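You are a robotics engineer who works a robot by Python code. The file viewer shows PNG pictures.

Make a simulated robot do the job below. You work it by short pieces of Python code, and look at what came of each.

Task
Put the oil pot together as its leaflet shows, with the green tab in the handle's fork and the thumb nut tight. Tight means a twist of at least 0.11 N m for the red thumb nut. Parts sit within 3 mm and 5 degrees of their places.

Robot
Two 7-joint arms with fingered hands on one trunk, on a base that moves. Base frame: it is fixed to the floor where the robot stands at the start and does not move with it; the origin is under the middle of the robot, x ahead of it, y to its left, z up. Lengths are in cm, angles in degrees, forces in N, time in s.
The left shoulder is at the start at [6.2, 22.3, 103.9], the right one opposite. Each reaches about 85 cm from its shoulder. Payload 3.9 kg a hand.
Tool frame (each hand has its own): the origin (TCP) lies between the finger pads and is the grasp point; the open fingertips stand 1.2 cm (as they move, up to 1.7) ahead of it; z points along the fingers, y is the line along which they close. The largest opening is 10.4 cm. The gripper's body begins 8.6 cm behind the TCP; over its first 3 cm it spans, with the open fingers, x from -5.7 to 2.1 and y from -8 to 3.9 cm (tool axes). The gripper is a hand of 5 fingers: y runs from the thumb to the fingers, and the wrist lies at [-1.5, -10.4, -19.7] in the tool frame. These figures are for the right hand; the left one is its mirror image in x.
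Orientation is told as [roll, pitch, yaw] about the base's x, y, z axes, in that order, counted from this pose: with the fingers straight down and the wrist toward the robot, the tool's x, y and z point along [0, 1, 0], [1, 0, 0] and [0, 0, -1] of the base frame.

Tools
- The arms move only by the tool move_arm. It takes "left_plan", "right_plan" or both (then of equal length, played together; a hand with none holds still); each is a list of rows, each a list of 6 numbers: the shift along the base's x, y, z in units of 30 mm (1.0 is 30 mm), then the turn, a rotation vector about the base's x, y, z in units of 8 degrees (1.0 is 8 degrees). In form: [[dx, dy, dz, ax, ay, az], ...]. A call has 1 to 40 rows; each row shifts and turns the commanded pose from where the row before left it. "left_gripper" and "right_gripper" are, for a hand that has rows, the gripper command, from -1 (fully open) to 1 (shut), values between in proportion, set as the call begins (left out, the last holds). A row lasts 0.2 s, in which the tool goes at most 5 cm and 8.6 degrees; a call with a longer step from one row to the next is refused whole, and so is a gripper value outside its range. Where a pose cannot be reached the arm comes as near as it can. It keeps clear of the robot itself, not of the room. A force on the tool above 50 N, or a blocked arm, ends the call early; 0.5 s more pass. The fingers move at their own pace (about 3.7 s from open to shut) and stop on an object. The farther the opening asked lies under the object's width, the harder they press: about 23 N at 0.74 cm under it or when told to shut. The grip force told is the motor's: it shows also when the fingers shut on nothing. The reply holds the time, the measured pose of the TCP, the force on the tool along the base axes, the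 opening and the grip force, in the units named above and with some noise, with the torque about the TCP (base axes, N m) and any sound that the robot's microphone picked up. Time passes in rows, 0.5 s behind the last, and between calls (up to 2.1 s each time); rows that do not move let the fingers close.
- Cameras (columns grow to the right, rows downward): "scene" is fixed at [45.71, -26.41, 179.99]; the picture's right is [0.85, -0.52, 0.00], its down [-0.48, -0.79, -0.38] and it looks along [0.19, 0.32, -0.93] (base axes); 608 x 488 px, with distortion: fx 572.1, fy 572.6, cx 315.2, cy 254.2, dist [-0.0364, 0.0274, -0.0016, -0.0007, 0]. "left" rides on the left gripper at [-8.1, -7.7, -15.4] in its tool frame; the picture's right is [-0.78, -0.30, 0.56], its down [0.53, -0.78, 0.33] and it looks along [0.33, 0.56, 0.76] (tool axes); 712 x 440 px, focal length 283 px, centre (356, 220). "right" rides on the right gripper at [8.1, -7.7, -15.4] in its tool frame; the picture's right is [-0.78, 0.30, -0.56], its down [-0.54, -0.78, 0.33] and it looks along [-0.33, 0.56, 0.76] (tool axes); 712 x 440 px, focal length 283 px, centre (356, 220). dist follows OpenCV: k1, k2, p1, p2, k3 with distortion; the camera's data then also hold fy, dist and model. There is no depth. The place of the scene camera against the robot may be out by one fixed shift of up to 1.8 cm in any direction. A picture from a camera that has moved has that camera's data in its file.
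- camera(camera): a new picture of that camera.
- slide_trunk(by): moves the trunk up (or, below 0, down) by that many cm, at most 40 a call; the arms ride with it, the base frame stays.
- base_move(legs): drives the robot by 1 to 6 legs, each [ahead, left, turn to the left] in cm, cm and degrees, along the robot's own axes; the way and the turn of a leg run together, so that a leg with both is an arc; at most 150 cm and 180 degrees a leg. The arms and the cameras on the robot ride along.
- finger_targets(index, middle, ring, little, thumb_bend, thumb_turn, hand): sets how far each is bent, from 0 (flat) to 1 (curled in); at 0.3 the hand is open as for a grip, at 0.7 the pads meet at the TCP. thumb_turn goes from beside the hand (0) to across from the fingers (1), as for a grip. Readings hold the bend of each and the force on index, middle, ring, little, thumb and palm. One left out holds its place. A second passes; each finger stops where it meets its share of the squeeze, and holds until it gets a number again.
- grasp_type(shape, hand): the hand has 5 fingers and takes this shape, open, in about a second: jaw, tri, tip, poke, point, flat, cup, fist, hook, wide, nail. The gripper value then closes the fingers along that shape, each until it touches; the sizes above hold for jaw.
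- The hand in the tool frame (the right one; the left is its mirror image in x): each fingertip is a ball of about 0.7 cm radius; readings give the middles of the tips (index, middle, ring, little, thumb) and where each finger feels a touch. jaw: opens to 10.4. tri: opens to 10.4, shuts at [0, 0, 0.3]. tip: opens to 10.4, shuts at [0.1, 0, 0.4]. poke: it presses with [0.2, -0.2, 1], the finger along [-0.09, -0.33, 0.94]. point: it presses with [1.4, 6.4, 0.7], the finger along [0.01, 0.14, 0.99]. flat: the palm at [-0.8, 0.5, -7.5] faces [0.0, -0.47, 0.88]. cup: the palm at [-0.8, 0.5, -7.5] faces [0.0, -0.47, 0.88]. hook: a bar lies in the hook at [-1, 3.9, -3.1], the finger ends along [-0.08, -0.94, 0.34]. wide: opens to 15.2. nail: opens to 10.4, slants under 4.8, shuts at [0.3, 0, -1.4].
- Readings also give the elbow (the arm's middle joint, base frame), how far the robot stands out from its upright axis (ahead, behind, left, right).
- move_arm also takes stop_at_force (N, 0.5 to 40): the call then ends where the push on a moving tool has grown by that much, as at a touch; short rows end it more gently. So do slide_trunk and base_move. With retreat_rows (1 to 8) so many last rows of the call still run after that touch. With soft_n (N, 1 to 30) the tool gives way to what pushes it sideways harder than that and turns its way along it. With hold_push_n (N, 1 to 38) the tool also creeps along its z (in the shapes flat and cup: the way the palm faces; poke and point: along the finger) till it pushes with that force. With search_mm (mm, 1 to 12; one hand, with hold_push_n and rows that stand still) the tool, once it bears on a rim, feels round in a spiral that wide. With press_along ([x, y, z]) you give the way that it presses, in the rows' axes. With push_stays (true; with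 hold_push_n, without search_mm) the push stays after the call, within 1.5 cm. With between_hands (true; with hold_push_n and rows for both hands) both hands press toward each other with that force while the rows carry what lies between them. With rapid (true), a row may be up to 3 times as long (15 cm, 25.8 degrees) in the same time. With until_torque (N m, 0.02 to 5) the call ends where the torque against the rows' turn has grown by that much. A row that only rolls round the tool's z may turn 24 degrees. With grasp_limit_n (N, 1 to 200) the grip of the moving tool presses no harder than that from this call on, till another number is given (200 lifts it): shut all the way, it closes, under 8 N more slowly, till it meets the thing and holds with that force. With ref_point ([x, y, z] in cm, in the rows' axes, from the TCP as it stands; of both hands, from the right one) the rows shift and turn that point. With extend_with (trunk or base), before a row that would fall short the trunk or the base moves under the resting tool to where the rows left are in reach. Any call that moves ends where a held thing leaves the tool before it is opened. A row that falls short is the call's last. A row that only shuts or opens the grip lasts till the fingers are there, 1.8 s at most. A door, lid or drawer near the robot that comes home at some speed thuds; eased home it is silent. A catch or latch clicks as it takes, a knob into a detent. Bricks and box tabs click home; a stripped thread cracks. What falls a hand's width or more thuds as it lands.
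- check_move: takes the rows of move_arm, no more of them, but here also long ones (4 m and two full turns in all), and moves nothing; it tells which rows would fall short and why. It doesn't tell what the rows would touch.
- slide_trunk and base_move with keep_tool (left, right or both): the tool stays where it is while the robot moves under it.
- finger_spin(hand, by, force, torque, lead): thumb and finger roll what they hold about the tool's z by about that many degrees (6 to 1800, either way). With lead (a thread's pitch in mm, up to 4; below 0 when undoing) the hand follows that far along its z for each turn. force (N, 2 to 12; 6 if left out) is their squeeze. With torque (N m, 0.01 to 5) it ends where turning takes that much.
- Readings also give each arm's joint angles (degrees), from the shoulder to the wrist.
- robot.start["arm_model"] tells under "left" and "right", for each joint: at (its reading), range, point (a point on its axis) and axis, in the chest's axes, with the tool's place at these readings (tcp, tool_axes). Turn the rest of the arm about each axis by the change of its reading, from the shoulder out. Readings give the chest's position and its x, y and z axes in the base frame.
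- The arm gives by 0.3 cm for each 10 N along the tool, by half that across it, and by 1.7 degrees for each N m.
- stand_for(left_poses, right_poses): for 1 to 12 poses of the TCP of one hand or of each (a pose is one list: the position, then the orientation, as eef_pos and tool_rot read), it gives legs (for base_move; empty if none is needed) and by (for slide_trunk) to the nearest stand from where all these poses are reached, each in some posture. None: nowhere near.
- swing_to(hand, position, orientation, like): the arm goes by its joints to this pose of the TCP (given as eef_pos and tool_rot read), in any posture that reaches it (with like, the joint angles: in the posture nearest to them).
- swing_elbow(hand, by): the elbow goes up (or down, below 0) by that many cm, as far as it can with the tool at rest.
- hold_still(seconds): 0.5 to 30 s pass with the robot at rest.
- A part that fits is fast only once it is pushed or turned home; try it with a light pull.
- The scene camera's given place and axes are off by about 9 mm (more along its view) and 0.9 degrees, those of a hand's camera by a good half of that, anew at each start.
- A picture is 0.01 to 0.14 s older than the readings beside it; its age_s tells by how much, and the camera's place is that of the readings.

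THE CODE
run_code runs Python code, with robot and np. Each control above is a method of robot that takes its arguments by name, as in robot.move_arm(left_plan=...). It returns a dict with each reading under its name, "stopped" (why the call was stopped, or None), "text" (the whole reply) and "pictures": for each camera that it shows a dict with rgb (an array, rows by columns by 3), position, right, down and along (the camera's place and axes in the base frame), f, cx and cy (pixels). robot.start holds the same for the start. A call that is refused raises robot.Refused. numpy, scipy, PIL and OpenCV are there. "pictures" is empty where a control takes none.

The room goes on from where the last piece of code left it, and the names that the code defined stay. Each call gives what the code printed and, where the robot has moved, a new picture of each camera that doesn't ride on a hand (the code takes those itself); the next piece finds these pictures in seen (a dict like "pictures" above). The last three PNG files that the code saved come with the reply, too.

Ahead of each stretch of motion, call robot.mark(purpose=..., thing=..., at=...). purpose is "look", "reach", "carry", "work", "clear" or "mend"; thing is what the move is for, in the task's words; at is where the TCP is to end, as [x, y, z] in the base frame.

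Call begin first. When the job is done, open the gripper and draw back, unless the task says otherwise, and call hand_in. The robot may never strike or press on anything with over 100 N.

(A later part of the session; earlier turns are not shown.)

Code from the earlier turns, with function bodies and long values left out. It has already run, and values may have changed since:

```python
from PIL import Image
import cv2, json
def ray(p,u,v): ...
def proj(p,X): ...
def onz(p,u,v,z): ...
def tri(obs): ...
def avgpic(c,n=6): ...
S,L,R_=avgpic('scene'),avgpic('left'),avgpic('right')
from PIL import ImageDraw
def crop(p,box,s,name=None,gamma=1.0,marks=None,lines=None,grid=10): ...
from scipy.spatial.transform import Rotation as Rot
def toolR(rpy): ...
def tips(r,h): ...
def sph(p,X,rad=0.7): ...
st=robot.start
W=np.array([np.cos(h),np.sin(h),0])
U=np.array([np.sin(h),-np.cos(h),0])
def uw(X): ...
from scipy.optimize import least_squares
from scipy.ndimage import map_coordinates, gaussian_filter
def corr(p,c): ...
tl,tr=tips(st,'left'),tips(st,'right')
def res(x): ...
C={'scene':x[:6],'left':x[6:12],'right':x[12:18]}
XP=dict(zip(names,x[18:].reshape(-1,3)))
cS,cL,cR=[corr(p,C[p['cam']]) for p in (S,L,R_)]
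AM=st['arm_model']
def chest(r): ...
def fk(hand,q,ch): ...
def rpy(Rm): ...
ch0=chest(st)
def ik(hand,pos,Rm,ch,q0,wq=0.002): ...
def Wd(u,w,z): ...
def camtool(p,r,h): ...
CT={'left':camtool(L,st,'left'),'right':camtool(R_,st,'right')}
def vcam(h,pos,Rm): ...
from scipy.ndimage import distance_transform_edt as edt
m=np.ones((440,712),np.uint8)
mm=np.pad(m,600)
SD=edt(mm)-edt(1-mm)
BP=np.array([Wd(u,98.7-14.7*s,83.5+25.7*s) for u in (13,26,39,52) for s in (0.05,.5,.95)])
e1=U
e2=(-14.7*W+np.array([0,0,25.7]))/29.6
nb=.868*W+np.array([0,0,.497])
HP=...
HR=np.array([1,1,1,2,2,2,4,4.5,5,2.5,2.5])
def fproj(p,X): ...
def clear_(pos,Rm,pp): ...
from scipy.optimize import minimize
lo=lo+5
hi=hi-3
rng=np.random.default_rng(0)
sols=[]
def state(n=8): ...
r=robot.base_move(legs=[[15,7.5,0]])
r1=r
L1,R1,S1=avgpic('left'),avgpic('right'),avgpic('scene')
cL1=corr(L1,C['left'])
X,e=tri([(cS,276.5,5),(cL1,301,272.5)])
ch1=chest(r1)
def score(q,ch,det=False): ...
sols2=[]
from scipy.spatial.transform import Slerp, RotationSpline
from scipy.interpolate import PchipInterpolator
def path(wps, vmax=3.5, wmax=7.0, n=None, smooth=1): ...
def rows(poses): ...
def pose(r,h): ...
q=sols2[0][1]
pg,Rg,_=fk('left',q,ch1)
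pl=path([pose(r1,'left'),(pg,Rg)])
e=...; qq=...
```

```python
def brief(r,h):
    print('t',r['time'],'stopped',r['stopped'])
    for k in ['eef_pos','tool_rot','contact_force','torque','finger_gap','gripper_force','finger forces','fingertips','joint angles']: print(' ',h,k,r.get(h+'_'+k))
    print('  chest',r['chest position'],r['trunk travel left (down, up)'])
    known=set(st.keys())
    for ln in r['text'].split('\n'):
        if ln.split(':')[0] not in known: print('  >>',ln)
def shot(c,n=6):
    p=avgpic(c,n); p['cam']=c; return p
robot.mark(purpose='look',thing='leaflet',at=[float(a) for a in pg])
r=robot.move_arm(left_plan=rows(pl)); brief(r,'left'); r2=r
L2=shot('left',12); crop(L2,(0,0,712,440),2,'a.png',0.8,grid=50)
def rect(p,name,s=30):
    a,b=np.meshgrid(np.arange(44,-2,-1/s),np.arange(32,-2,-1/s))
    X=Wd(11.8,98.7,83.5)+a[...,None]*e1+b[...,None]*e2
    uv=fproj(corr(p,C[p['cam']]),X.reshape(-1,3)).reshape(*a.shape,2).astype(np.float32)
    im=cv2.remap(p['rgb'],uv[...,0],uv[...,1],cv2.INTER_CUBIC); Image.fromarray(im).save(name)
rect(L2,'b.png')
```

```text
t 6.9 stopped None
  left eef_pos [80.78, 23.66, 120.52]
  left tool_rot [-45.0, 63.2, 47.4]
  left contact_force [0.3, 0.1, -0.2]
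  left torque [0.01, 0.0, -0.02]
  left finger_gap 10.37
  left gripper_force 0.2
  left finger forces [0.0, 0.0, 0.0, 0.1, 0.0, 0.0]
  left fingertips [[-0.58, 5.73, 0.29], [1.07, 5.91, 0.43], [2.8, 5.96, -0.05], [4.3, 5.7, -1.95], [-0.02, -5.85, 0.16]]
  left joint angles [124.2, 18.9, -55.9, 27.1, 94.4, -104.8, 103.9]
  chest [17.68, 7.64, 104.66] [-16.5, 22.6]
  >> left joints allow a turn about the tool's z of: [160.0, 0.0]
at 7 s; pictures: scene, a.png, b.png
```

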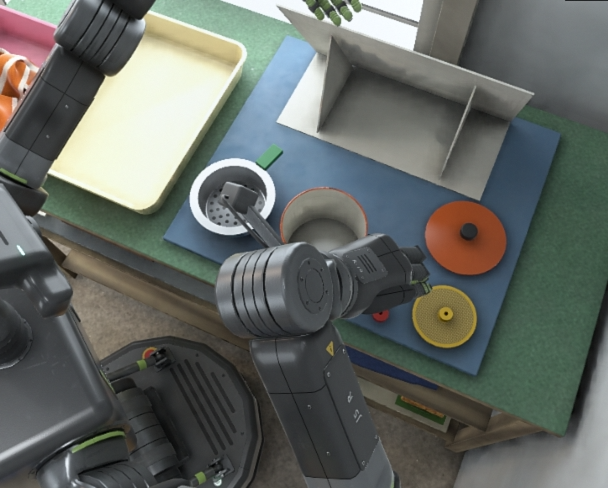

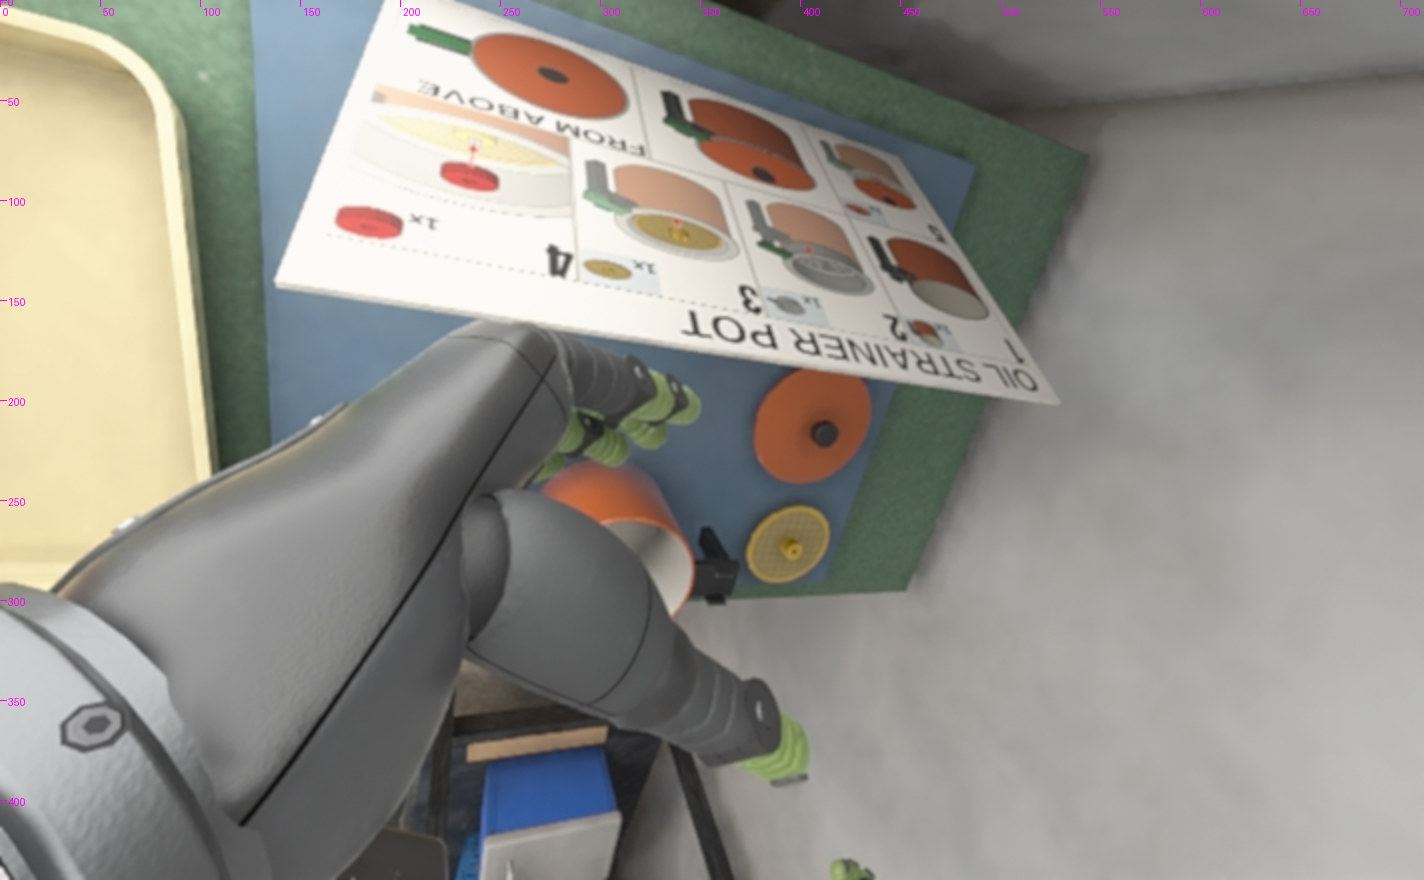

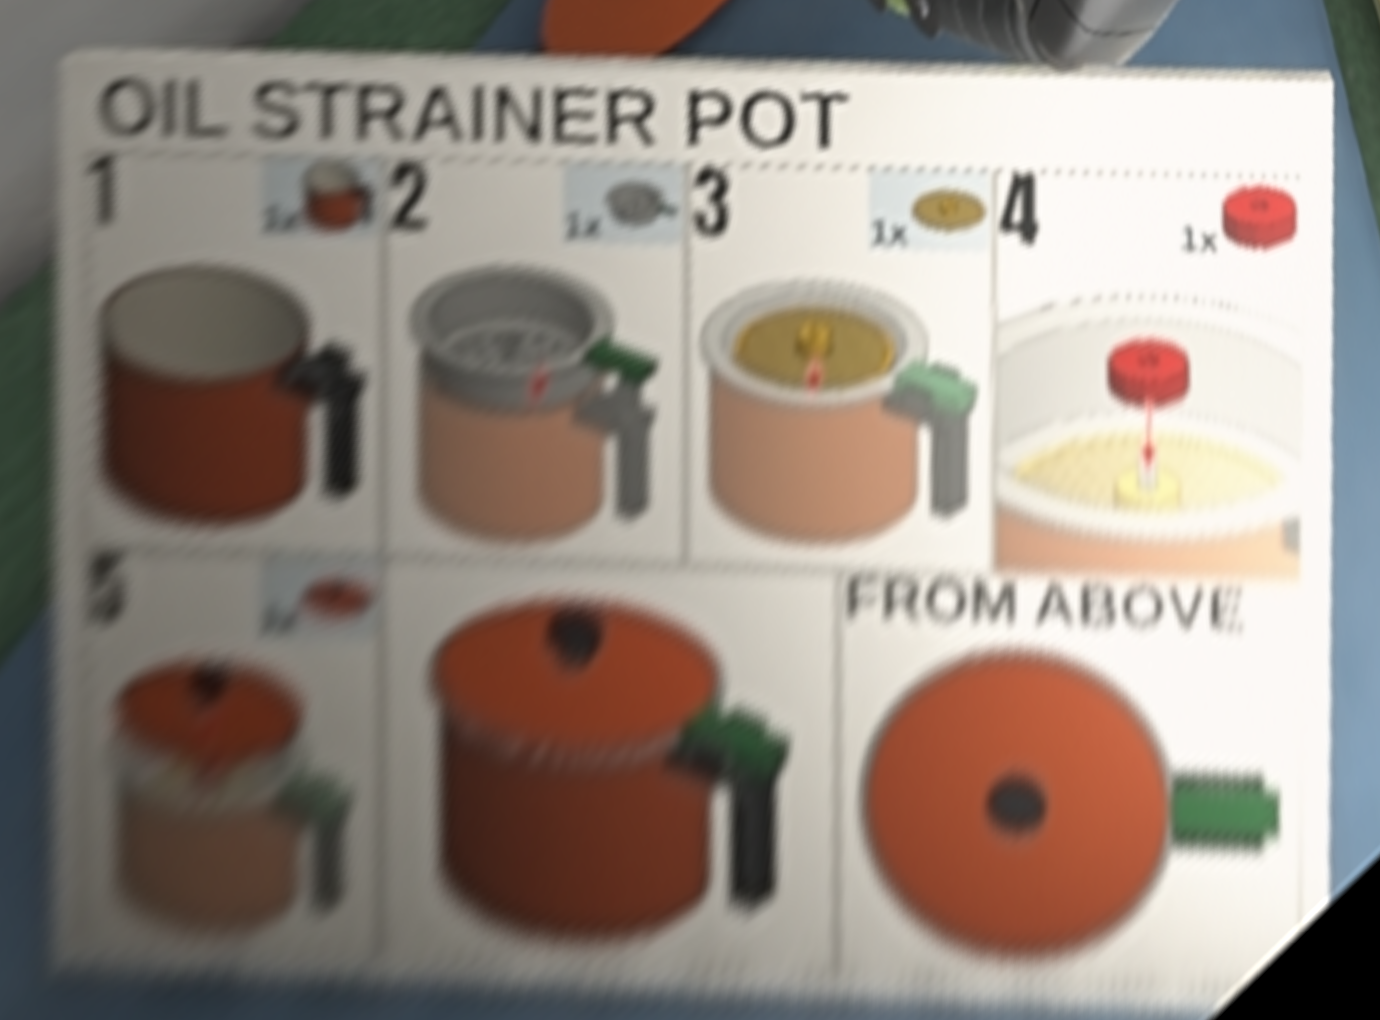

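```python
def sheet(items,name,cols=3,size=440,gamma=0.7,ov=None):
    # items: (pic, X, half-width cm)
    ims=[]
    for p,X,hw in items:
        q=cp_(p); u,v=proj(q,X)[0]; d=(np.array(X)-q['position'])@q['along']; hp=max(6,int(hw*q['f']/d*1.15)); s=max(1,size//(2*hp))
        box=(int(u)-hp,int(v)-hp,int(u)+hp,int(v)+hp)
        ims.append(crop(p,box,s,None,gamma,marks=(np.vstack([proj(q,Y) for Y in ov]) if ov is not None else None),grid=5 if hp<16 else 10 if hp<45 else 20))
    rws=-(-len(ims)//cols); out=Image.new('RGB',(cols*size,rws*size))
    for i,im in enumerate(ims): out.paste(im,(i%cols*size,i//cols*size))
    out.save(name)
def cp_(p): return corr(p,C[p['cam']]+p.get('dv',0))
sheet([(p,XP['nut'],2.5) for p in (S,L,R_,R1)]+[(p,XP['hub'],2.5) for p in (S,L,R_,R1,L2)],'a.png')
sheet([(p,XP['knob'],3) for p in (S,L,R_,L1,R1,L2)]+[(p,XP['studtop'],3) for p in (S,L,L1)],'b.png',gamma=.6)
sheet([(p,[71.5,-1.8,95],4.5) for p in (S,L,R_,R1,L2)]+[(p,[66.5,26.3,88.8],3.5) for p in (S,L,R_,L1)],'c.png',gamma=.5)
```

```text
at 7 s; pictures: a.png, b.png, c.png
```

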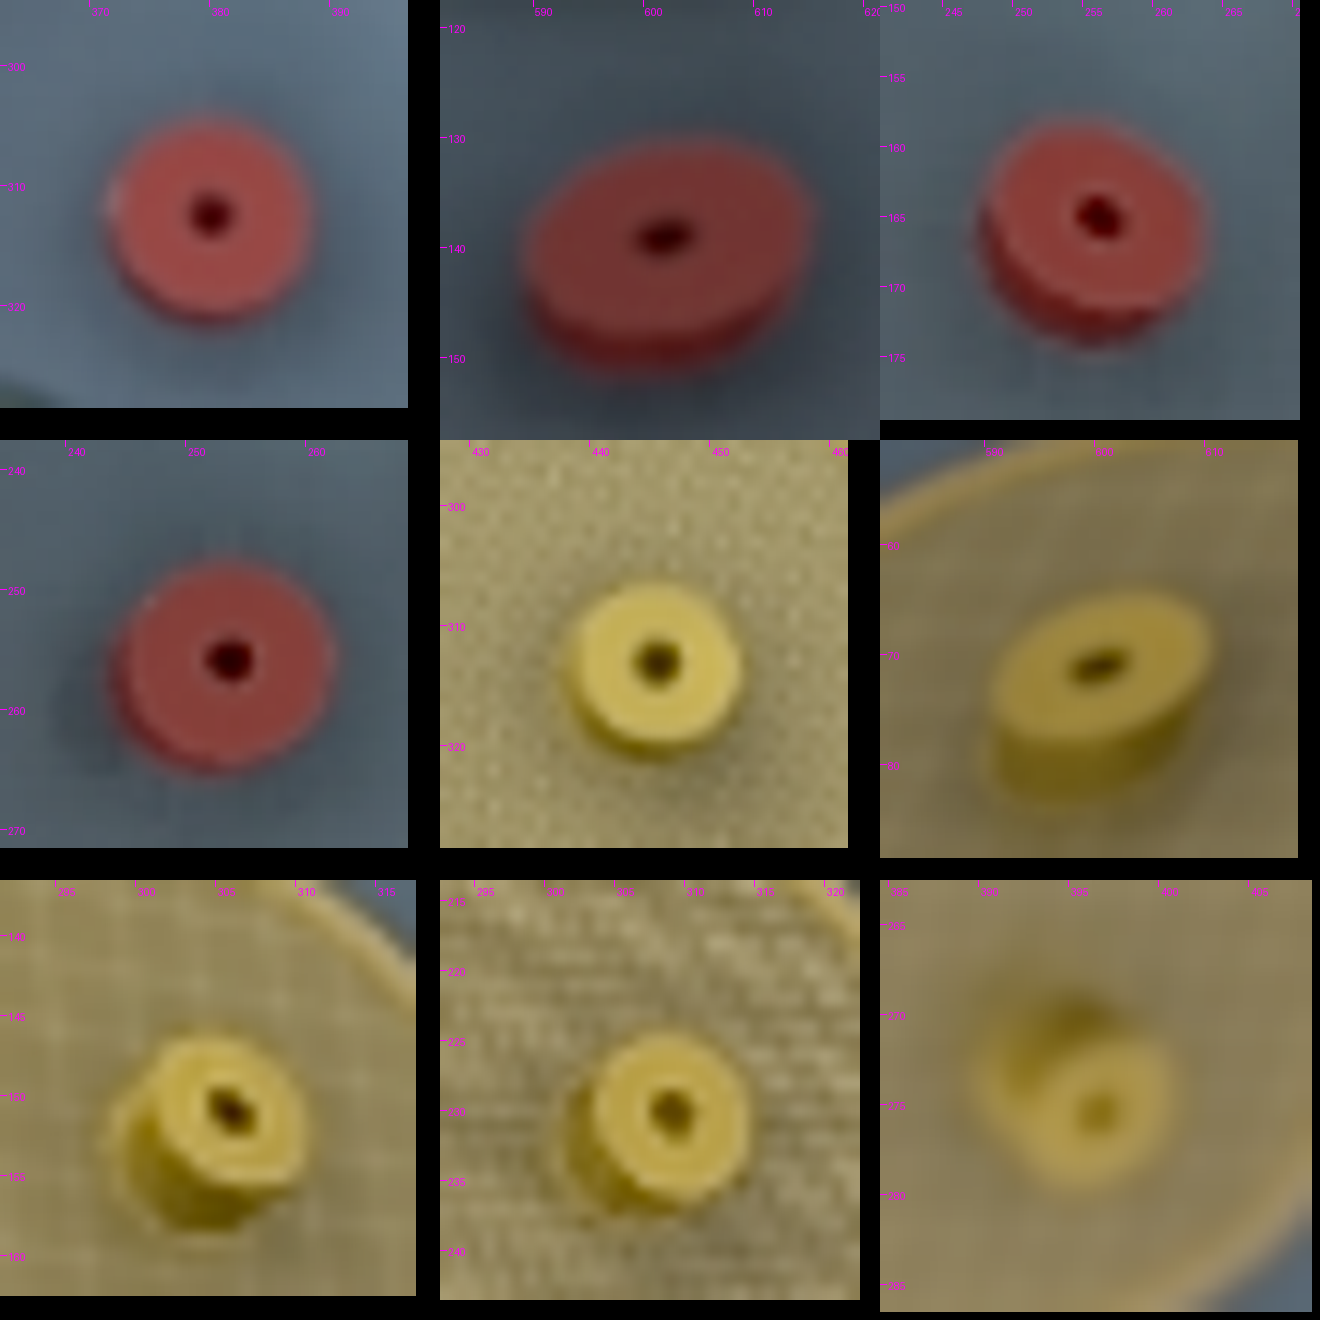

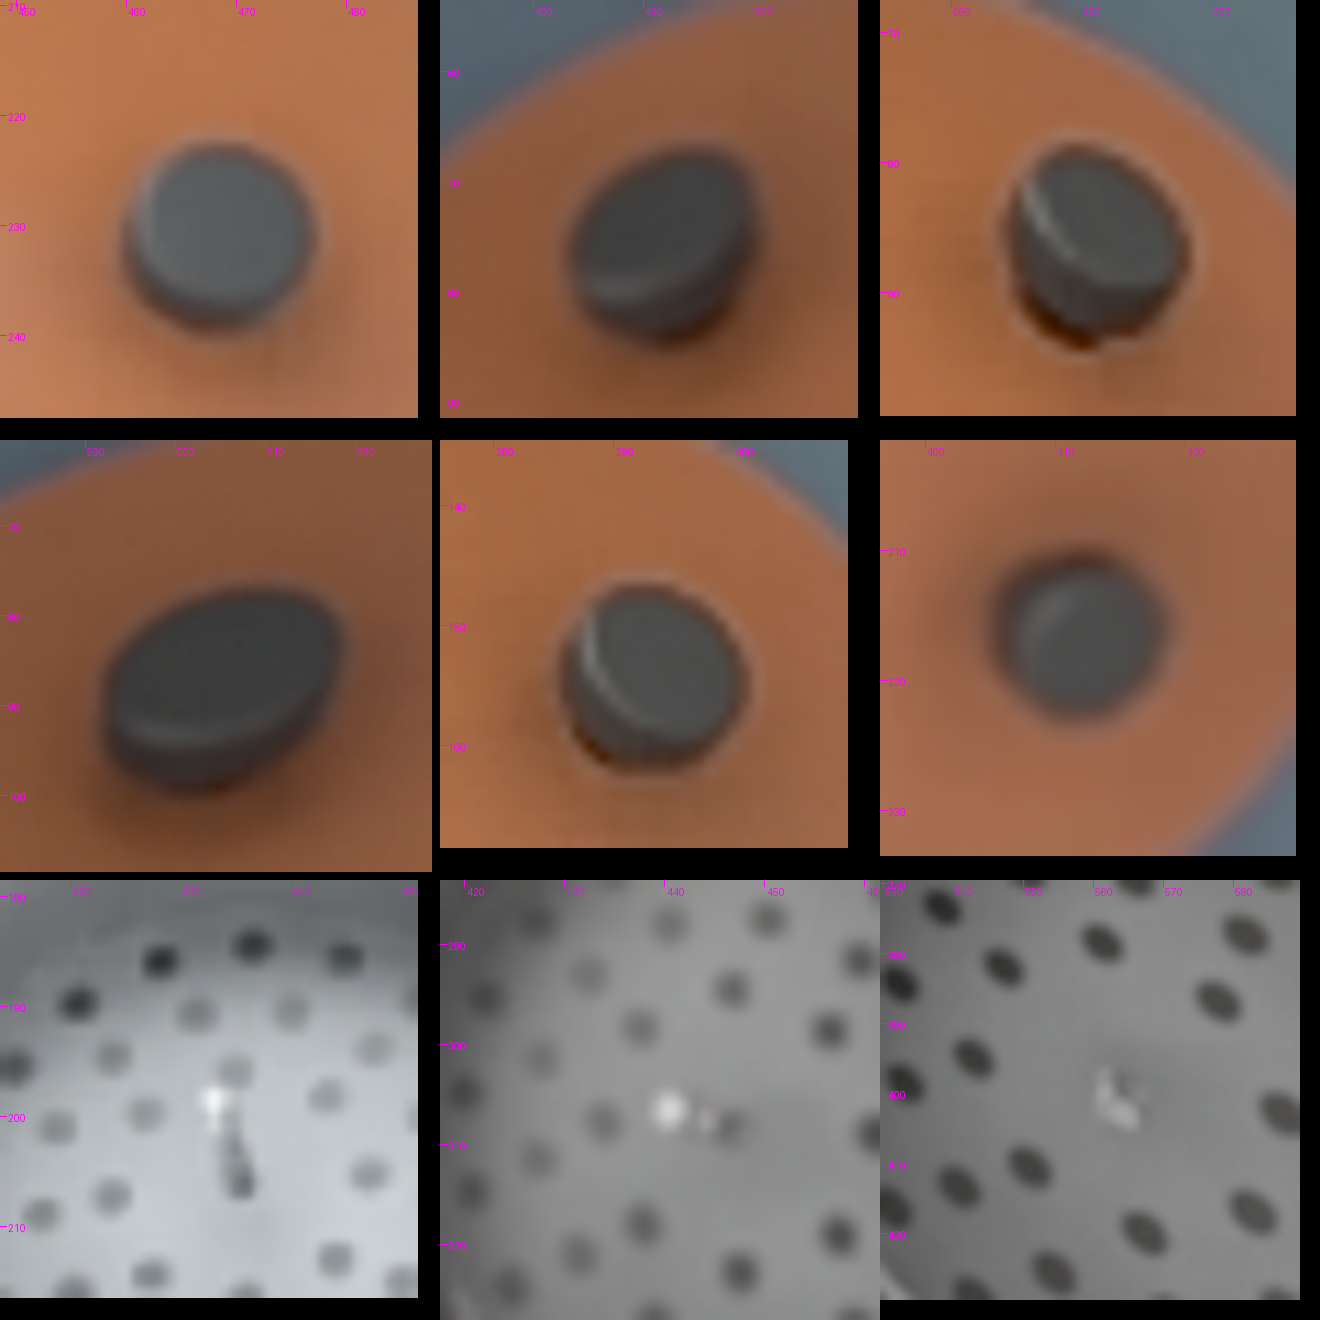

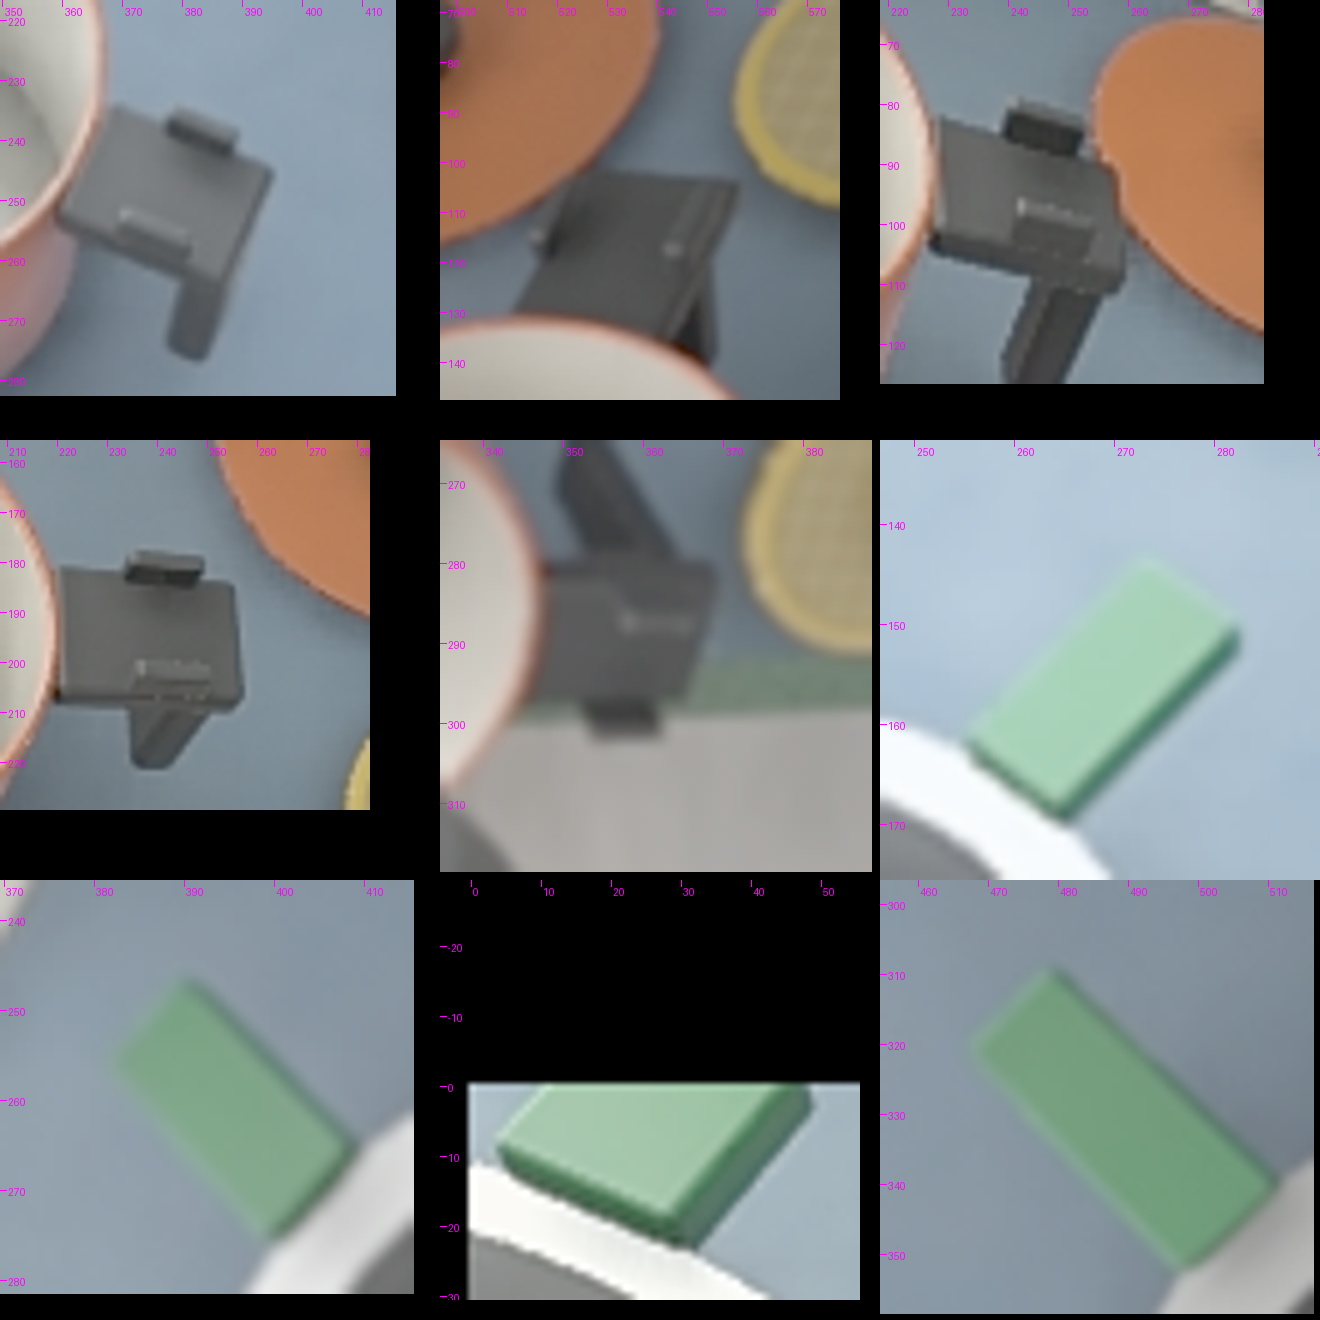

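```python
def proj(p,X):
    d=np.atleast_2d(X)-p['position']; z=d@p['along']; x=d@p['right']/z; y=d@p['down']/z
    if p.get('dist') is not None:
        k1,k2,p1,p2,k3=p['dist']; r2=x*x+y*y; k=1+k1*r2+k2*r2*r2
        x,y=x*k+2*p1*x*y+p2*(r2+2*x*x), y*k+p1*(r2+2*y*y)+2*p2*x*y
    return np.stack([p['cx']+p['f']*x,p['cy']+p.get('fy',p['f'])*y],1)
V={'S':S,'L':L,'R':R_,'L1':L1,'R1':R1,'L2':L2}
PT={'nut':[('S',379.3,312.4),('L',601.9,139.1),('R',256.3,165.0),('R1',253.7,255.9)],
'hub':[('S',445.6,313.1),('L',600.4,71.1),('R',306.0,150.9),('R1',309.1,230.1),('L2',396.6,275.4)],
'knob':[('S',468.7,230.0),('L',491.6,73.8),('R',292.1,84.2),('L1',605.2,85.8),('R1',293.9,153.1),('L2',412.4,217.0)],
'matFR':[('S',475,373.5),('L',685.5,35.5),('R',337.5,189.5),('R1',344.5,267.3)],
'matBR':[('S',560,133),('L',399.5,50.5),('R',308.5,17.5),('R1',312.5,65),('L2',487.5,81.5)],
'matFL':[('S',163,237),('L',487,413.5)],
'baseFR':[('S',480,199.5),('L',455,85),('R',281.5,65.5),('L1',542,97.5),('R1',283.5,126.5)],
'baseFL':[('S',276,121.5),('L',359,261),('L1',423.5,315.5)],
'gusRtop':[('S',475,85.5),('L',360.5,44.5),('L1',443,47.5)],
'topL':[('S',276.5,5),('L2',137,142)],'topR':[('S',533.5,93.5),('L2',529.5,201)],
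'studtop':[('S',232.2,198.3),('L',440.4,306.6)],
'tabA':[('S',273,142.8),('L',382,255.3),('L1',467.3,320.3)],'tabB':[('S',282.4,149.7),('L',390.3,246),('L1',478.5,308.3)],
'tabC':[('S',254.8,161.3),('L',399.7,275.8),('R',3.3,8.2),('L1',497.8,352.8)],'tabD':[('S',264.4,168.3),('L',408.6,265.6),('R',28.2,18.8),('L1',511.5,340)],
}
KN=[('L',tl[0],341.0,203.5),('L',tl[1],325,215.3),('L',tl[2],305.7,223.5),('R',tr[0],368.5,200),('R',tr[1],385.5,212),('R',tr[2],403.5,220.3)]
G={}; PRI={}
for c,sg in (('scene',[1,1,1.3,.55,.55,.55]),('left',[.3,.3,.4,.3,.3,.3]),('right',[.3,.3,.4,.3,.3,.3])): G['C'+c]=C[c].copy(); PRI['C'+c]=(np.zeros(6),np.array(sg))
def addview(k,p):
    V[k]=p; p['key']=k
    if p['cam']!='scene': G['dv'+k]=np.zeros(6); PRI['dv'+k]=(np.zeros(6),np.array([.04]*3+[.06]*3))
for k,p in list(V.items()): addview(k,p)
def cam(k,g=None):
    g=g or G; p=V[k]; return corr(p,g['C'+p['cam']]+g.get('dv'+k,0))
def cp_(p): return cam(p['key']) if 'key' in p else corr(p,G['C'+p['cam']])
for k,o in PT.items(): G['P'+k]=tri([(cam(v),a,b) for v,a,b in o])[0]
EDG=[]  # (view, fn(g)->3D pts, uv, normals, sigma)
EXTRA=[lambda g:[(g['PmatFR'][2]-g['PmatBR'][2])/.1,(g['PmatFR'][2]-g['PmatFL'][2])/.1,(g['PbaseFR'][2]-g['PbaseFL'][2])/.1]+[(g['PtabA'][2]-g['Ptab'+k][2])/.03 for k in 'BCD']]
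def resid(g):
    cams={k:cam(k,g) for k in V}; out=[]
    for k,o in PT.items():
        for v,a,b in o: out.append((proj(cams[v],g['P'+k])[0]-[a,b])/(0.15 if k in('nut','hub') else 0.3 if k=='knob' else 0.6))
    for v,X,a,b in KN: out.append((proj(cams[v],X)[0]-[a,b])/1.5)
    for v,fn,uv,nn,sg,tag in EDG: out.append(((proj(cams[v],fn(g))-uv)*nn).sum(1)/sg)
    for k,(m,s) in PRI.items(): out.append((g[k]-m)/s)
    for e in EXTRA: out.append(np.array(e(g)))
    return np.concatenate(out)
def solve(keys=None,show=True):
    keys=keys or list(G); sz=np.cumsum([0]+[len(G[k]) for k in keys])
    def un(x):
        g=dict(G); g.update({k:x[sz[i]:sz[i+1]] for i,k in enumerate(keys)}); return g
    x0=np.concatenate([G[k] for k in keys])
    s=least_squares(lambda x:np.concatenate([resid(un(x)),(x-x0)/10]),x0,loss='soft_l1',max_nfev=25)
    G.update(un(s.x)); sd=np.sqrt(np.diag(np.linalg.inv(s.jac.T@s.jac)))
    SDV.update({k:sd[sz[i]:sz[i+1]] for i,k in enumerate(keys)})
    if show:
        print('rms',np.sqrt(np.mean(s.fun**2)))
        for k in keys:
            if show is True or k in show: print(k,G[k],'+-',SDV[k])
SDV={}
solve()
# initial circles
def circ(cx,cy,z,r,t): return np.stack([cx+r*np.cos(t),cy+r*np.sin(t),z+0*t],1)
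TT=np.linspace(0,2*np.pi,72,endpoint=False)
G['pot']=np.array([65.2,6.8,95.3,7.1,6.8,7.1]);G['bas']=np.array([57,23.3,88.1,7.6,6.1]);G['disc']=np.array([*G['Phub'][:2],84.0,5.7]);G['lid']=np.array([*G['Pknob'][:2],84.3,7.4])
ov=[circ(*G['pot'][:4],TT),circ(*G['pot'][:2],83.3,7.1,TT),circ(*G['bas'][:4],TT),circ(*G['bas'][[0,1,2,4]],TT),circ(*G['disc'],TT),circ(*G['lid'],TT)]
sheet([(V[k],G['pot'][:3]-[0,0,2],9) for k in ('S','L','R','R1','L1')]+[(V[k],G['bas'][:3],9) for k in ('S','L','R','L1')],'a.png',ov=ov,size=480)
sheet([(V[k],G['disc'][:3],6.5) for k in ('S','L','R1','L2')]+[(V[k],G['lid'][:3],8) for k in ('S','L','R','L1','L2')],'b.png',ov=ov)
```

```text
rms 0.48716777766795977
Cscene [-0.77  0.77  2.28  0.09 -0.37  0.6 ] +- [0.47 0.54 0.25 0.31 0.25 0.15]
Cleft [ 0.15  0.15  0.74  0.09 -0.09  0.05] +- [0.1  0.09 0.18 0.13 0.14 0.14]
Cright [ 0.14  0.02 -0.14 -0.11 -0.12 -0.16] +- [0.12 0.11 0.2  0.17 0.19 0.14]
dvL [ 0.    0.01 -0.03 -0.01  0.01  0.01] +- [0.04 0.04 0.05 0.05 0.05 0.05]
dvR [ 0.03  0.02  0.01 -0.03  0.05 -0.02] +- [0.05 0.04 0.04 0.06 0.07 0.06]
dvL1 [-0.01 -0.01  0.01  0.01 -0.04 -0.03] +- [0.04 0.04 0.04 0.05 0.07 0.06]
dvR1 [-0.02 -0.02 -0.01  0.03 -0.06  0.01] +- [0.05 0.04 0.04 0.06 0.08 0.06]
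dvL2 [ 0.01 -0.    0.02  0.    0.02  0.02] +- [0.04 0.04 0.05 0.06 0.06 0.06]
Pnut [67.89 -7.91 84.66] +- [0.14 0.1  0.19]
Phub [ 76.78 -14.06  85.95] +- [0.13 0.12 0.16]
Pknob [88.85 -4.23 86.86] +- [0.14 0.1  0.16]
PmatFR [ 75.6  -24.66  83.23] +- [0.16 0.18 0.21]
PmatBR [118.66   3.82  83.2 ] +- [0.24 0.16 0.21]
PmatFL [42.86 24.78 83.22] +- [0.15 0.16 0.23]
PbaseFR [95.84  0.4  83.47] +- [0.25 0.12 0.26]
PbaseFL [72.61 35.21 83.48] +- [0.18 0.16 0.27]
PgusRtop [ 97.13  11.33 103.46] +- [0.23 0.1  0.21]
PtopL [ 76.08  37.59 109.27] +- [0.12 0.13 0.18]
PtopR [ 99.31   2.7  109.61] +- [0.14 0.16 0.17]
Pstudtop [56.91 23.19 86.68] +- [0.19 0.24 0.63]
PtabA [68.41 28.12 88.57] +- [0.15 0.11 0.23]
PtabB [69.15 26.02 88.57] +- [0.15 0.1  0.23]
PtabC [63.64 26.58 88.57] +- [0.14 0.11 0.23]
PtabD [64.36 24.44 88.58] +- [0.14 0.1  0.23]
at 7 s; pictures: a.png, b.png
```

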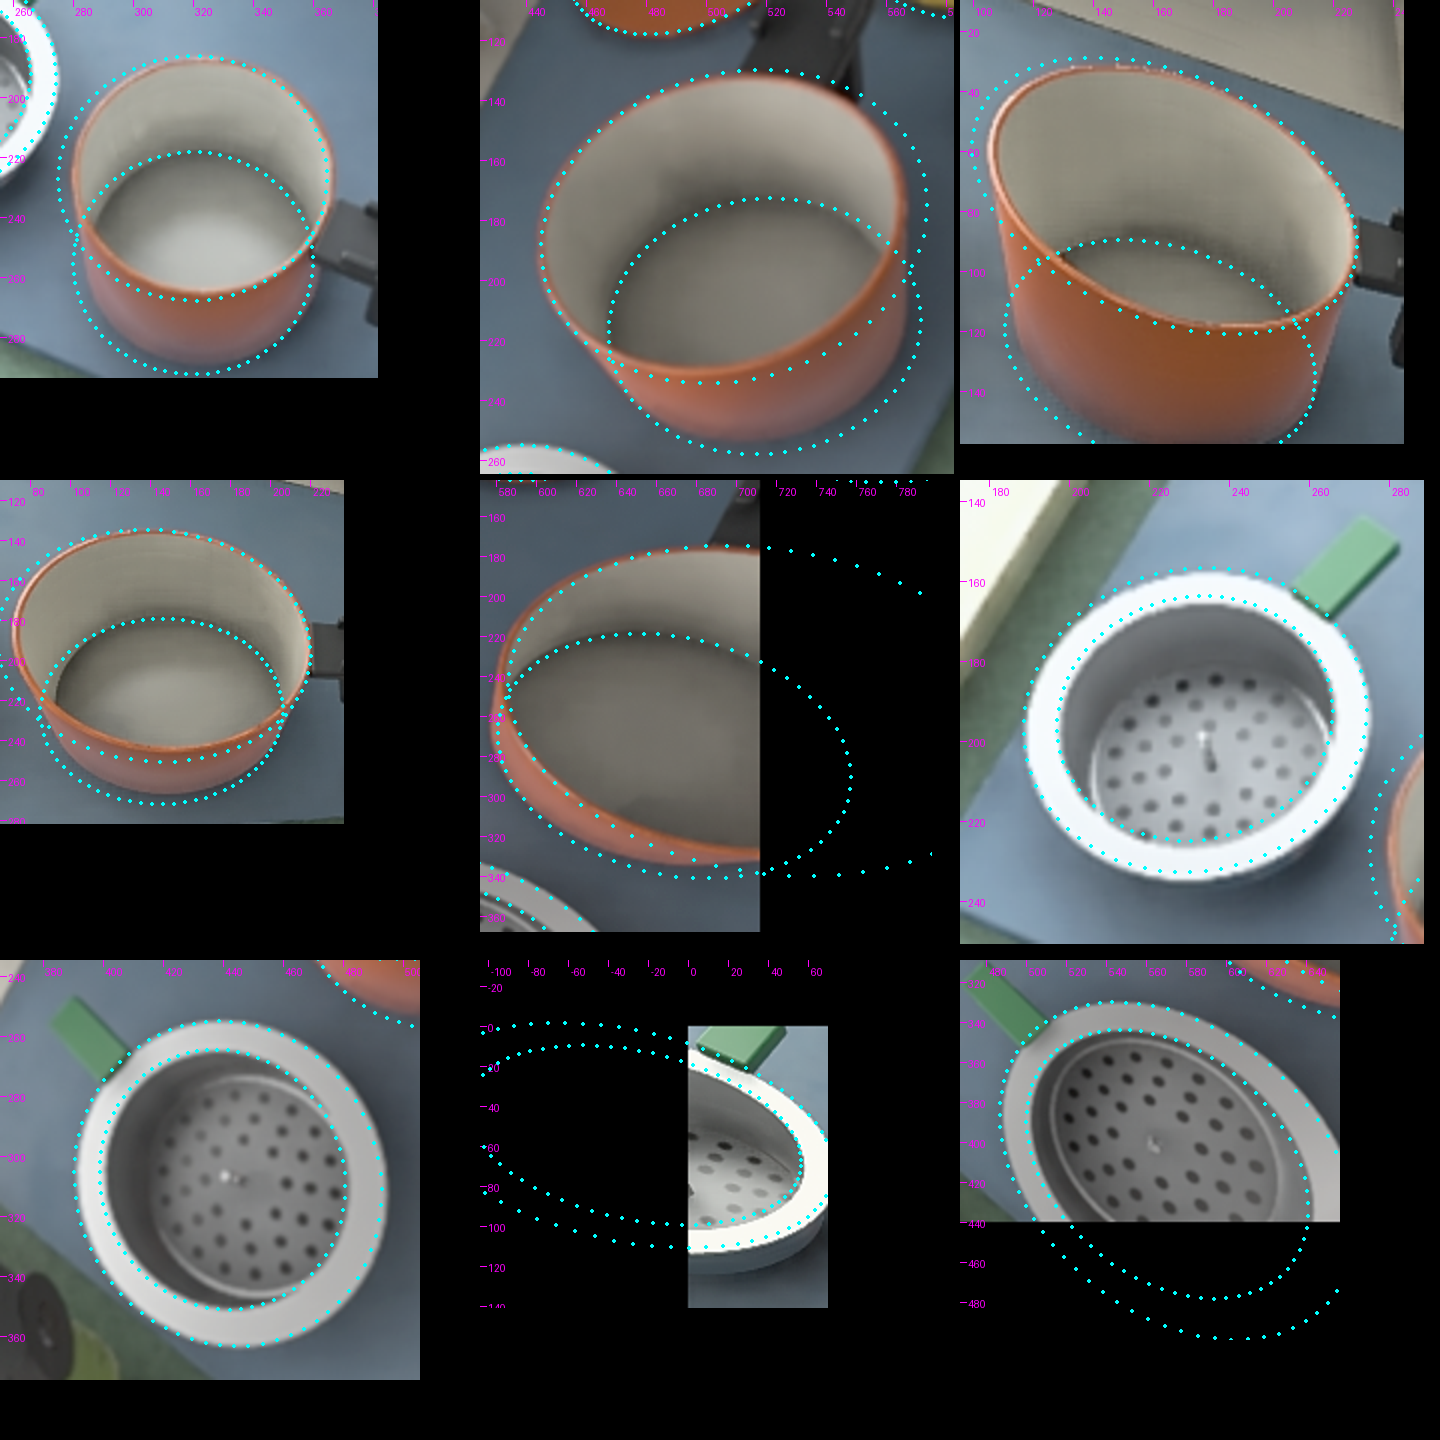

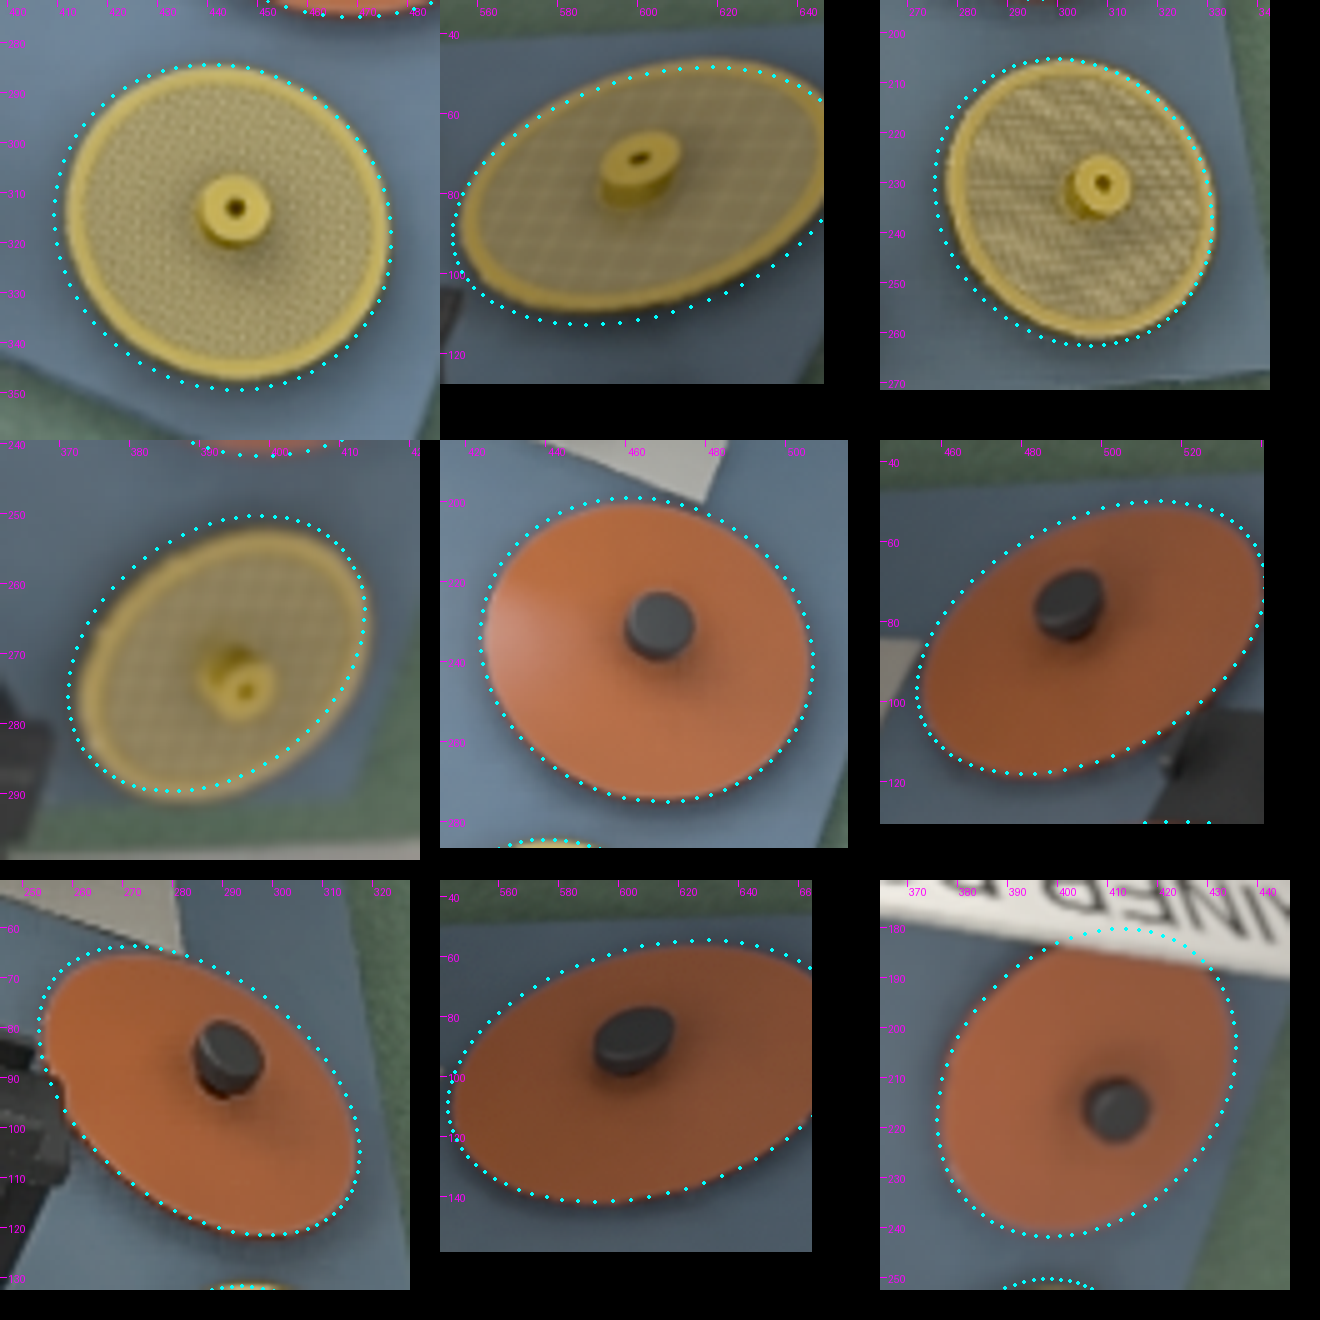

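```python
def chan(p,kind):
    a=p['rgb'].astype(float)
    if kind=='lum': return a.mean(2)
    if kind=='red': return a[...,0]-a[...,1]
    if kind=='yel': return a[...,0]-a[...,2]
    if kind=='grn': return a[...,1]-(a[...,0]+a[...,2])/2
    if kind=='R': return a[...,0]
    if kind=='B': return a[...,2]
def edges(v,fn,kind,sign,rng_=3,ts=None,sg=0.6,tag='',minamp=4):
    # fn(g,t)->3D points on a closed curve; sign=+1: the channel grows outward
    ts=TT if ts is None else ts
    q=cam(v); a=proj(q,fn(G,ts)); b=proj(q,fn(G,ts+1e-3)); c=proj(q,fn(G,TT)).mean(0)
    tg=b-a; tg/=np.linalg.norm(tg,axis=1)[:,None]; nn=np.stack([tg[:,1],-tg[:,0]],1); nn*=np.sign(((a-c)*nn).sum(1))[:,None]
    im=gaussian_filter(chan(V[v],kind),0.5); s=np.arange(-rng_,rng_+.01,.1); H,Wi=im.shape
    keep=[];uv=[]
    for i in range(len(ts)):
        if not(2+rng_<a[i,0]<Wi-3-rng_ and 2+rng_<a[i,1]<H-3-rng_): continue
        f=lambda o:map_coordinates(im,[a[i,1]+(s+o)*nn[i,1],a[i,0]+(s+o)*nn[i,0]],order=1)
        gr=sign*(f(.7)-f(-.7)); j=gr.argmax()
        if gr[j]<minamp or j in(0,len(s)-1): continue
        w=np.maximum(gr-0.6*gr[j],0)*(abs(s-s[j])<1.5); keep.append(i); uv.append(a[i]+nn[i]*(w@s)/w.sum())
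    if keep:
        t2=ts[keep]; EDG.append((v,lambda g,t2=t2:fn(g,t2),np.array(uv),nn[keep],sg,tag))
    return len(keep)
def drop(tag): EDG[:]=[e for e in EDG if e[5]!=tag]
G['pot']=np.array([65.6,6.8,95.3,6.5]);G['bas']=np.array([56.9,23.2,88.0,7.55,6.0]);G['disc']=np.array([84.7,5.6]);G['lid']=np.array([84.1,7.3])
fpot=lambda g,t:circ(*g['pot'][:4],t)
fbo=lambda g,t:circ(*g['bas'][:4],t); fbi=lambda g,t:circ(*g['bas'][[0,1,2,4]],t)
fdisc=lambda g,t:circ(*g['Phub'][:2],*g['disc'],t); flid=lambda g,t:circ(*g['Pknob'][:2],*g['lid'],t)
for it,rg in enumerate((4,2.5)):
    drop('init')
    for v in V:
        if v!='L2':
            edges(v,fpot,'B',-1,rg,tag='init'); edges(v,fbo,'R',-1,rg,tag='init'); edges(v,fbi,'lum',1,rg,tag='init')
        edges(v,fdisc,'R',-1,rg,tag='init'); edges(v,flid,'red',-1,rg,tag='init')
    solve(show=(it==1))
for v,fn,uv,nn,sg,tag in EDG:
    e=((proj(cam(v),fn(G))-uv)*nn).sum(1); print(v,len(e),round(np.median(e),2),round(np.median(abs(e)),2),end=' | ')
```

```text
rms 0.6097499602635513
Cscene [-1.16  0.33  2.05 -0.12 -0.22  0.82] +- [0.21 0.2  0.17 0.12 0.11 0.1 ]
Cleft [ 0.2   0.15  0.68  0.14 -0.22  0.21] +- [0.08 0.07 0.13 0.09 0.09 0.1 ]
Cright [ 0.14  0.01 -0.12 -0.19 -0.25 -0.04] +- [0.1  0.07 0.12 0.11 0.1  0.1 ]
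dvL [ 0.01 -0.   -0.05 -0.1   0.01  0.02] +- [0.04 0.04 0.05 0.07 0.05 0.05]
dvR [ 0.06 -0.   -0.01 -0.05  0.02 -0.03] +- [0.07 0.04 0.04 0.07 0.05 0.06]
dvL1 [-0.04  0.01  0.01  0.02 -0.03  0.01] +- [0.05 0.04 0.04 0.06 0.06 0.05]
dvR1 [-0.05  0.    0.01  0.04 -0.02  0.03] +- [0.06 0.04 0.04 0.06 0.06 0.06]
dvL2 [ 0.03 -0.01  0.05  0.05  0.01 -0.02] +- [0.05 0.04 0.07 0.08 0.06 0.06]
Pnut [67.82 -7.84 84.6 ] +- [0.1  0.08 0.14]
Phub [ 76.73 -14.02  85.82] +- [0.1  0.09 0.13]
Pknob [88.86 -4.23 86.72] +- [0.11 0.08 0.13]
PmatFR [ 75.52 -24.63  83.07] +- [0.13 0.14 0.18]
PmatBR [118.79   3.77  83.03] +- [0.2  0.13 0.18]
PmatFL [42.8  25.   83.08] +- [0.12 0.13 0.21]
PbaseFR [95.85  0.42 83.36] +- [0.23 0.1  0.23]
PbaseFL [72.69 35.38 83.36] +- [0.15 0.14 0.25]
PgusRtop [ 97.09  11.31 103.5 ] +- [0.19 0.09 0.18]
PtopL [ 76.17  37.66 109.35] +- [0.11 0.09 0.15]
PtopR [ 99.31   2.76 109.62] +- [0.13 0.12 0.13]
Pstudtop [56.83 23.22 86.93] +- [0.16 0.22 0.57]
PtabA [68.42 28.22 88.59] +- [0.12 0.1  0.17]
PtabB [69.16 26.12 88.58] +- [0.13 0.09 0.17]
PtabC [63.65 26.69 88.58] +- [0.11 0.09 0.17]
PtabD [64.37 24.53 88.59] +- [0.11 0.09 0.17]
pot [65.86  6.9  94.56  6.73] +- [0.09 0.06 0.12 0.01]
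bas [56.93 23.26 87.88  7.63  6.1 ] +- [0.1  0.07 0.14 0.02 0.02]
disc [84.47  5.48] +- [0.13 0.01]
lid [83.94  7.29] +- [0.13 0.02]
S 69 0.14 0.23 | S 72 -0.01 0.07 | S 71 -0.01 0.07 | S 72 0.17 0.17 | S 72 0.11 0.11 | L 64 0.02 0.28 | L 72 -0.13 0.15 | L 71 0.17 0.18 | L 72 -0.07 0.15 | L 72 -0.16 0.17 | R 70 -0.2 0.27 | R 31 0.05 0.13 | R 30 -0.12 0.13 | R 72 -0.05 0.11 | R 72 0.07 0.12 | L1 41 0.4 0.45 | L1 44 -0.02 0.09 | L1 46 -0.02 0.04 | L1 3 0.42 0.42 | L1 72 -0.14 0.17 | R1 72 -0.22 0.33 | R1 19 0.1 0.11 | R1 13 -0.34 0.38 | R1 72 0.04 0.09 | R1 72 0.06 0.11 | L2 72 -0.3 0.3 | L2 63 -0.07 0.14 |
at 7 s; pictures: none, as the robot has not moved
```

```python
def ortho(p,c,ex,ey,hw,hh,s,gamma=.6,step=1):
    q=cp_(p); a,b=np.meshgrid(np.arange(-hw,hw,1/s),np.arange(hh,-hh,-1/s))
    X=np.array(c)+a[...,None]*np.array(ex)+b[...,None]*np.array(ey)
    uv=proj(q,X.reshape(-1,3)).reshape(*a.shape,2).astype(np.float32)
    im=cv2.remap(p['rgb'],uv[...,0],uv[...,1],cv2.INTER_CUBIC); im=Image.fromarray((255*(im/255.)**gamma).astype(np.uint8)); d=ImageDraw.Draw(im)
    for x in np.arange(-int(hw),hw,step):
        for y in np.arange(-int(hh),hh,step):
            X_,Y_=(x+hw)*s,(hh-y)*s; d.ellipse([X_-1,Y_-1,X_+1,Y_+1],fill='magenta' if abs(x)<1e-6 or abs(y)<1e-6 else 'cyan')
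    return im
def tile(ims,name,cols=3):
    w=max(i.width for i in ims);h_=max(i.height for i in ims); out=Image.new('RGB',(cols*w,-(-len(ims)//cols)*h_))
    for i,im in enumerate(ims): out.paste(im,(i%cols*w,i//cols*h_))
    out.save(name)
for n,o in {'plateFarOut':[('S',395,245),('L',527,101.3),('R1',255.5,183.7),('L2',369,281.3)],'plateNearOut':[('S',386,263),('R',259.6,106.8),('R1',257.2,206.5),('L2',365,296.6)],
 'prongNearIn':[('S',370.5,252.3),('L',542.5,117),('R',242,97),('R1',236.3,201.3)],'prongFarIn':[('S',378.5,235.3),('L',515.3,114.3),('R',240.7,79.7),('R1',234.6,179),('L2',358,287.3)]}.items():
    print(n,*tri([(cam(v),a,b) for v,a,b in o]))
def dirv(a): a=np.radians(a); return np.array([np.cos(a),np.sin(a),0])
ha=-57; c=np.array([*G['pot'][:2],0])+dirv(ha)*9.5
tile([ortho(V[k],c+[0,0,z],dirv(ha),dirv(ha+90),3.5,3,60,.5) for z in (94.5,95.6) for k in ('S','R1','R')],'a.png')
c=np.array([*G['bas'][:2],0])
tile([ortho(V[k],c+[0,0,z],dirv(18.25),dirv(108.25),6.5,6.5,34,.8) for z in (83.4,84.2) for k in ('S','L','L1')],'b.png')
def side(k,c,hw,hh,s,gamma=.6,step=1):
    d=np.array(c)-cam(k)['position']; a=np.degrees(np.arctan2(d[1],d[0])); return ortho(V[k],c,dirv(a-90),[0,0,1],hw,hh,s,gamma,step)
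tile([side(k,[*G[n][:2],85],3,4,50) for k in ('L','R') for n in ('Pnut','Phub','Pknob')]+[side('S',[*G['bas'][:2],85],3,4,50,1),side('R',[*G['bas'][:2],85],3,4,50,1)],'c.png',4)
```

```text
plateFarOut [73.84 -1.77 94.06] [0.07, 0.1, 0.13, 0.12]
plateNearOut [70.9  -3.6  94.28] [0.14, 0.12, 0.11, 0.09]
prongNearIn [69.36 -1.13 95.54] [0.01, 0.06, 0.01, 0.04]
prongFarIn [72.06  0.63 95.52] [0.03, 0.05, 0.02, 0.08, 0.05]
at 7 s; pictures: a.png, b.png, c.png
```

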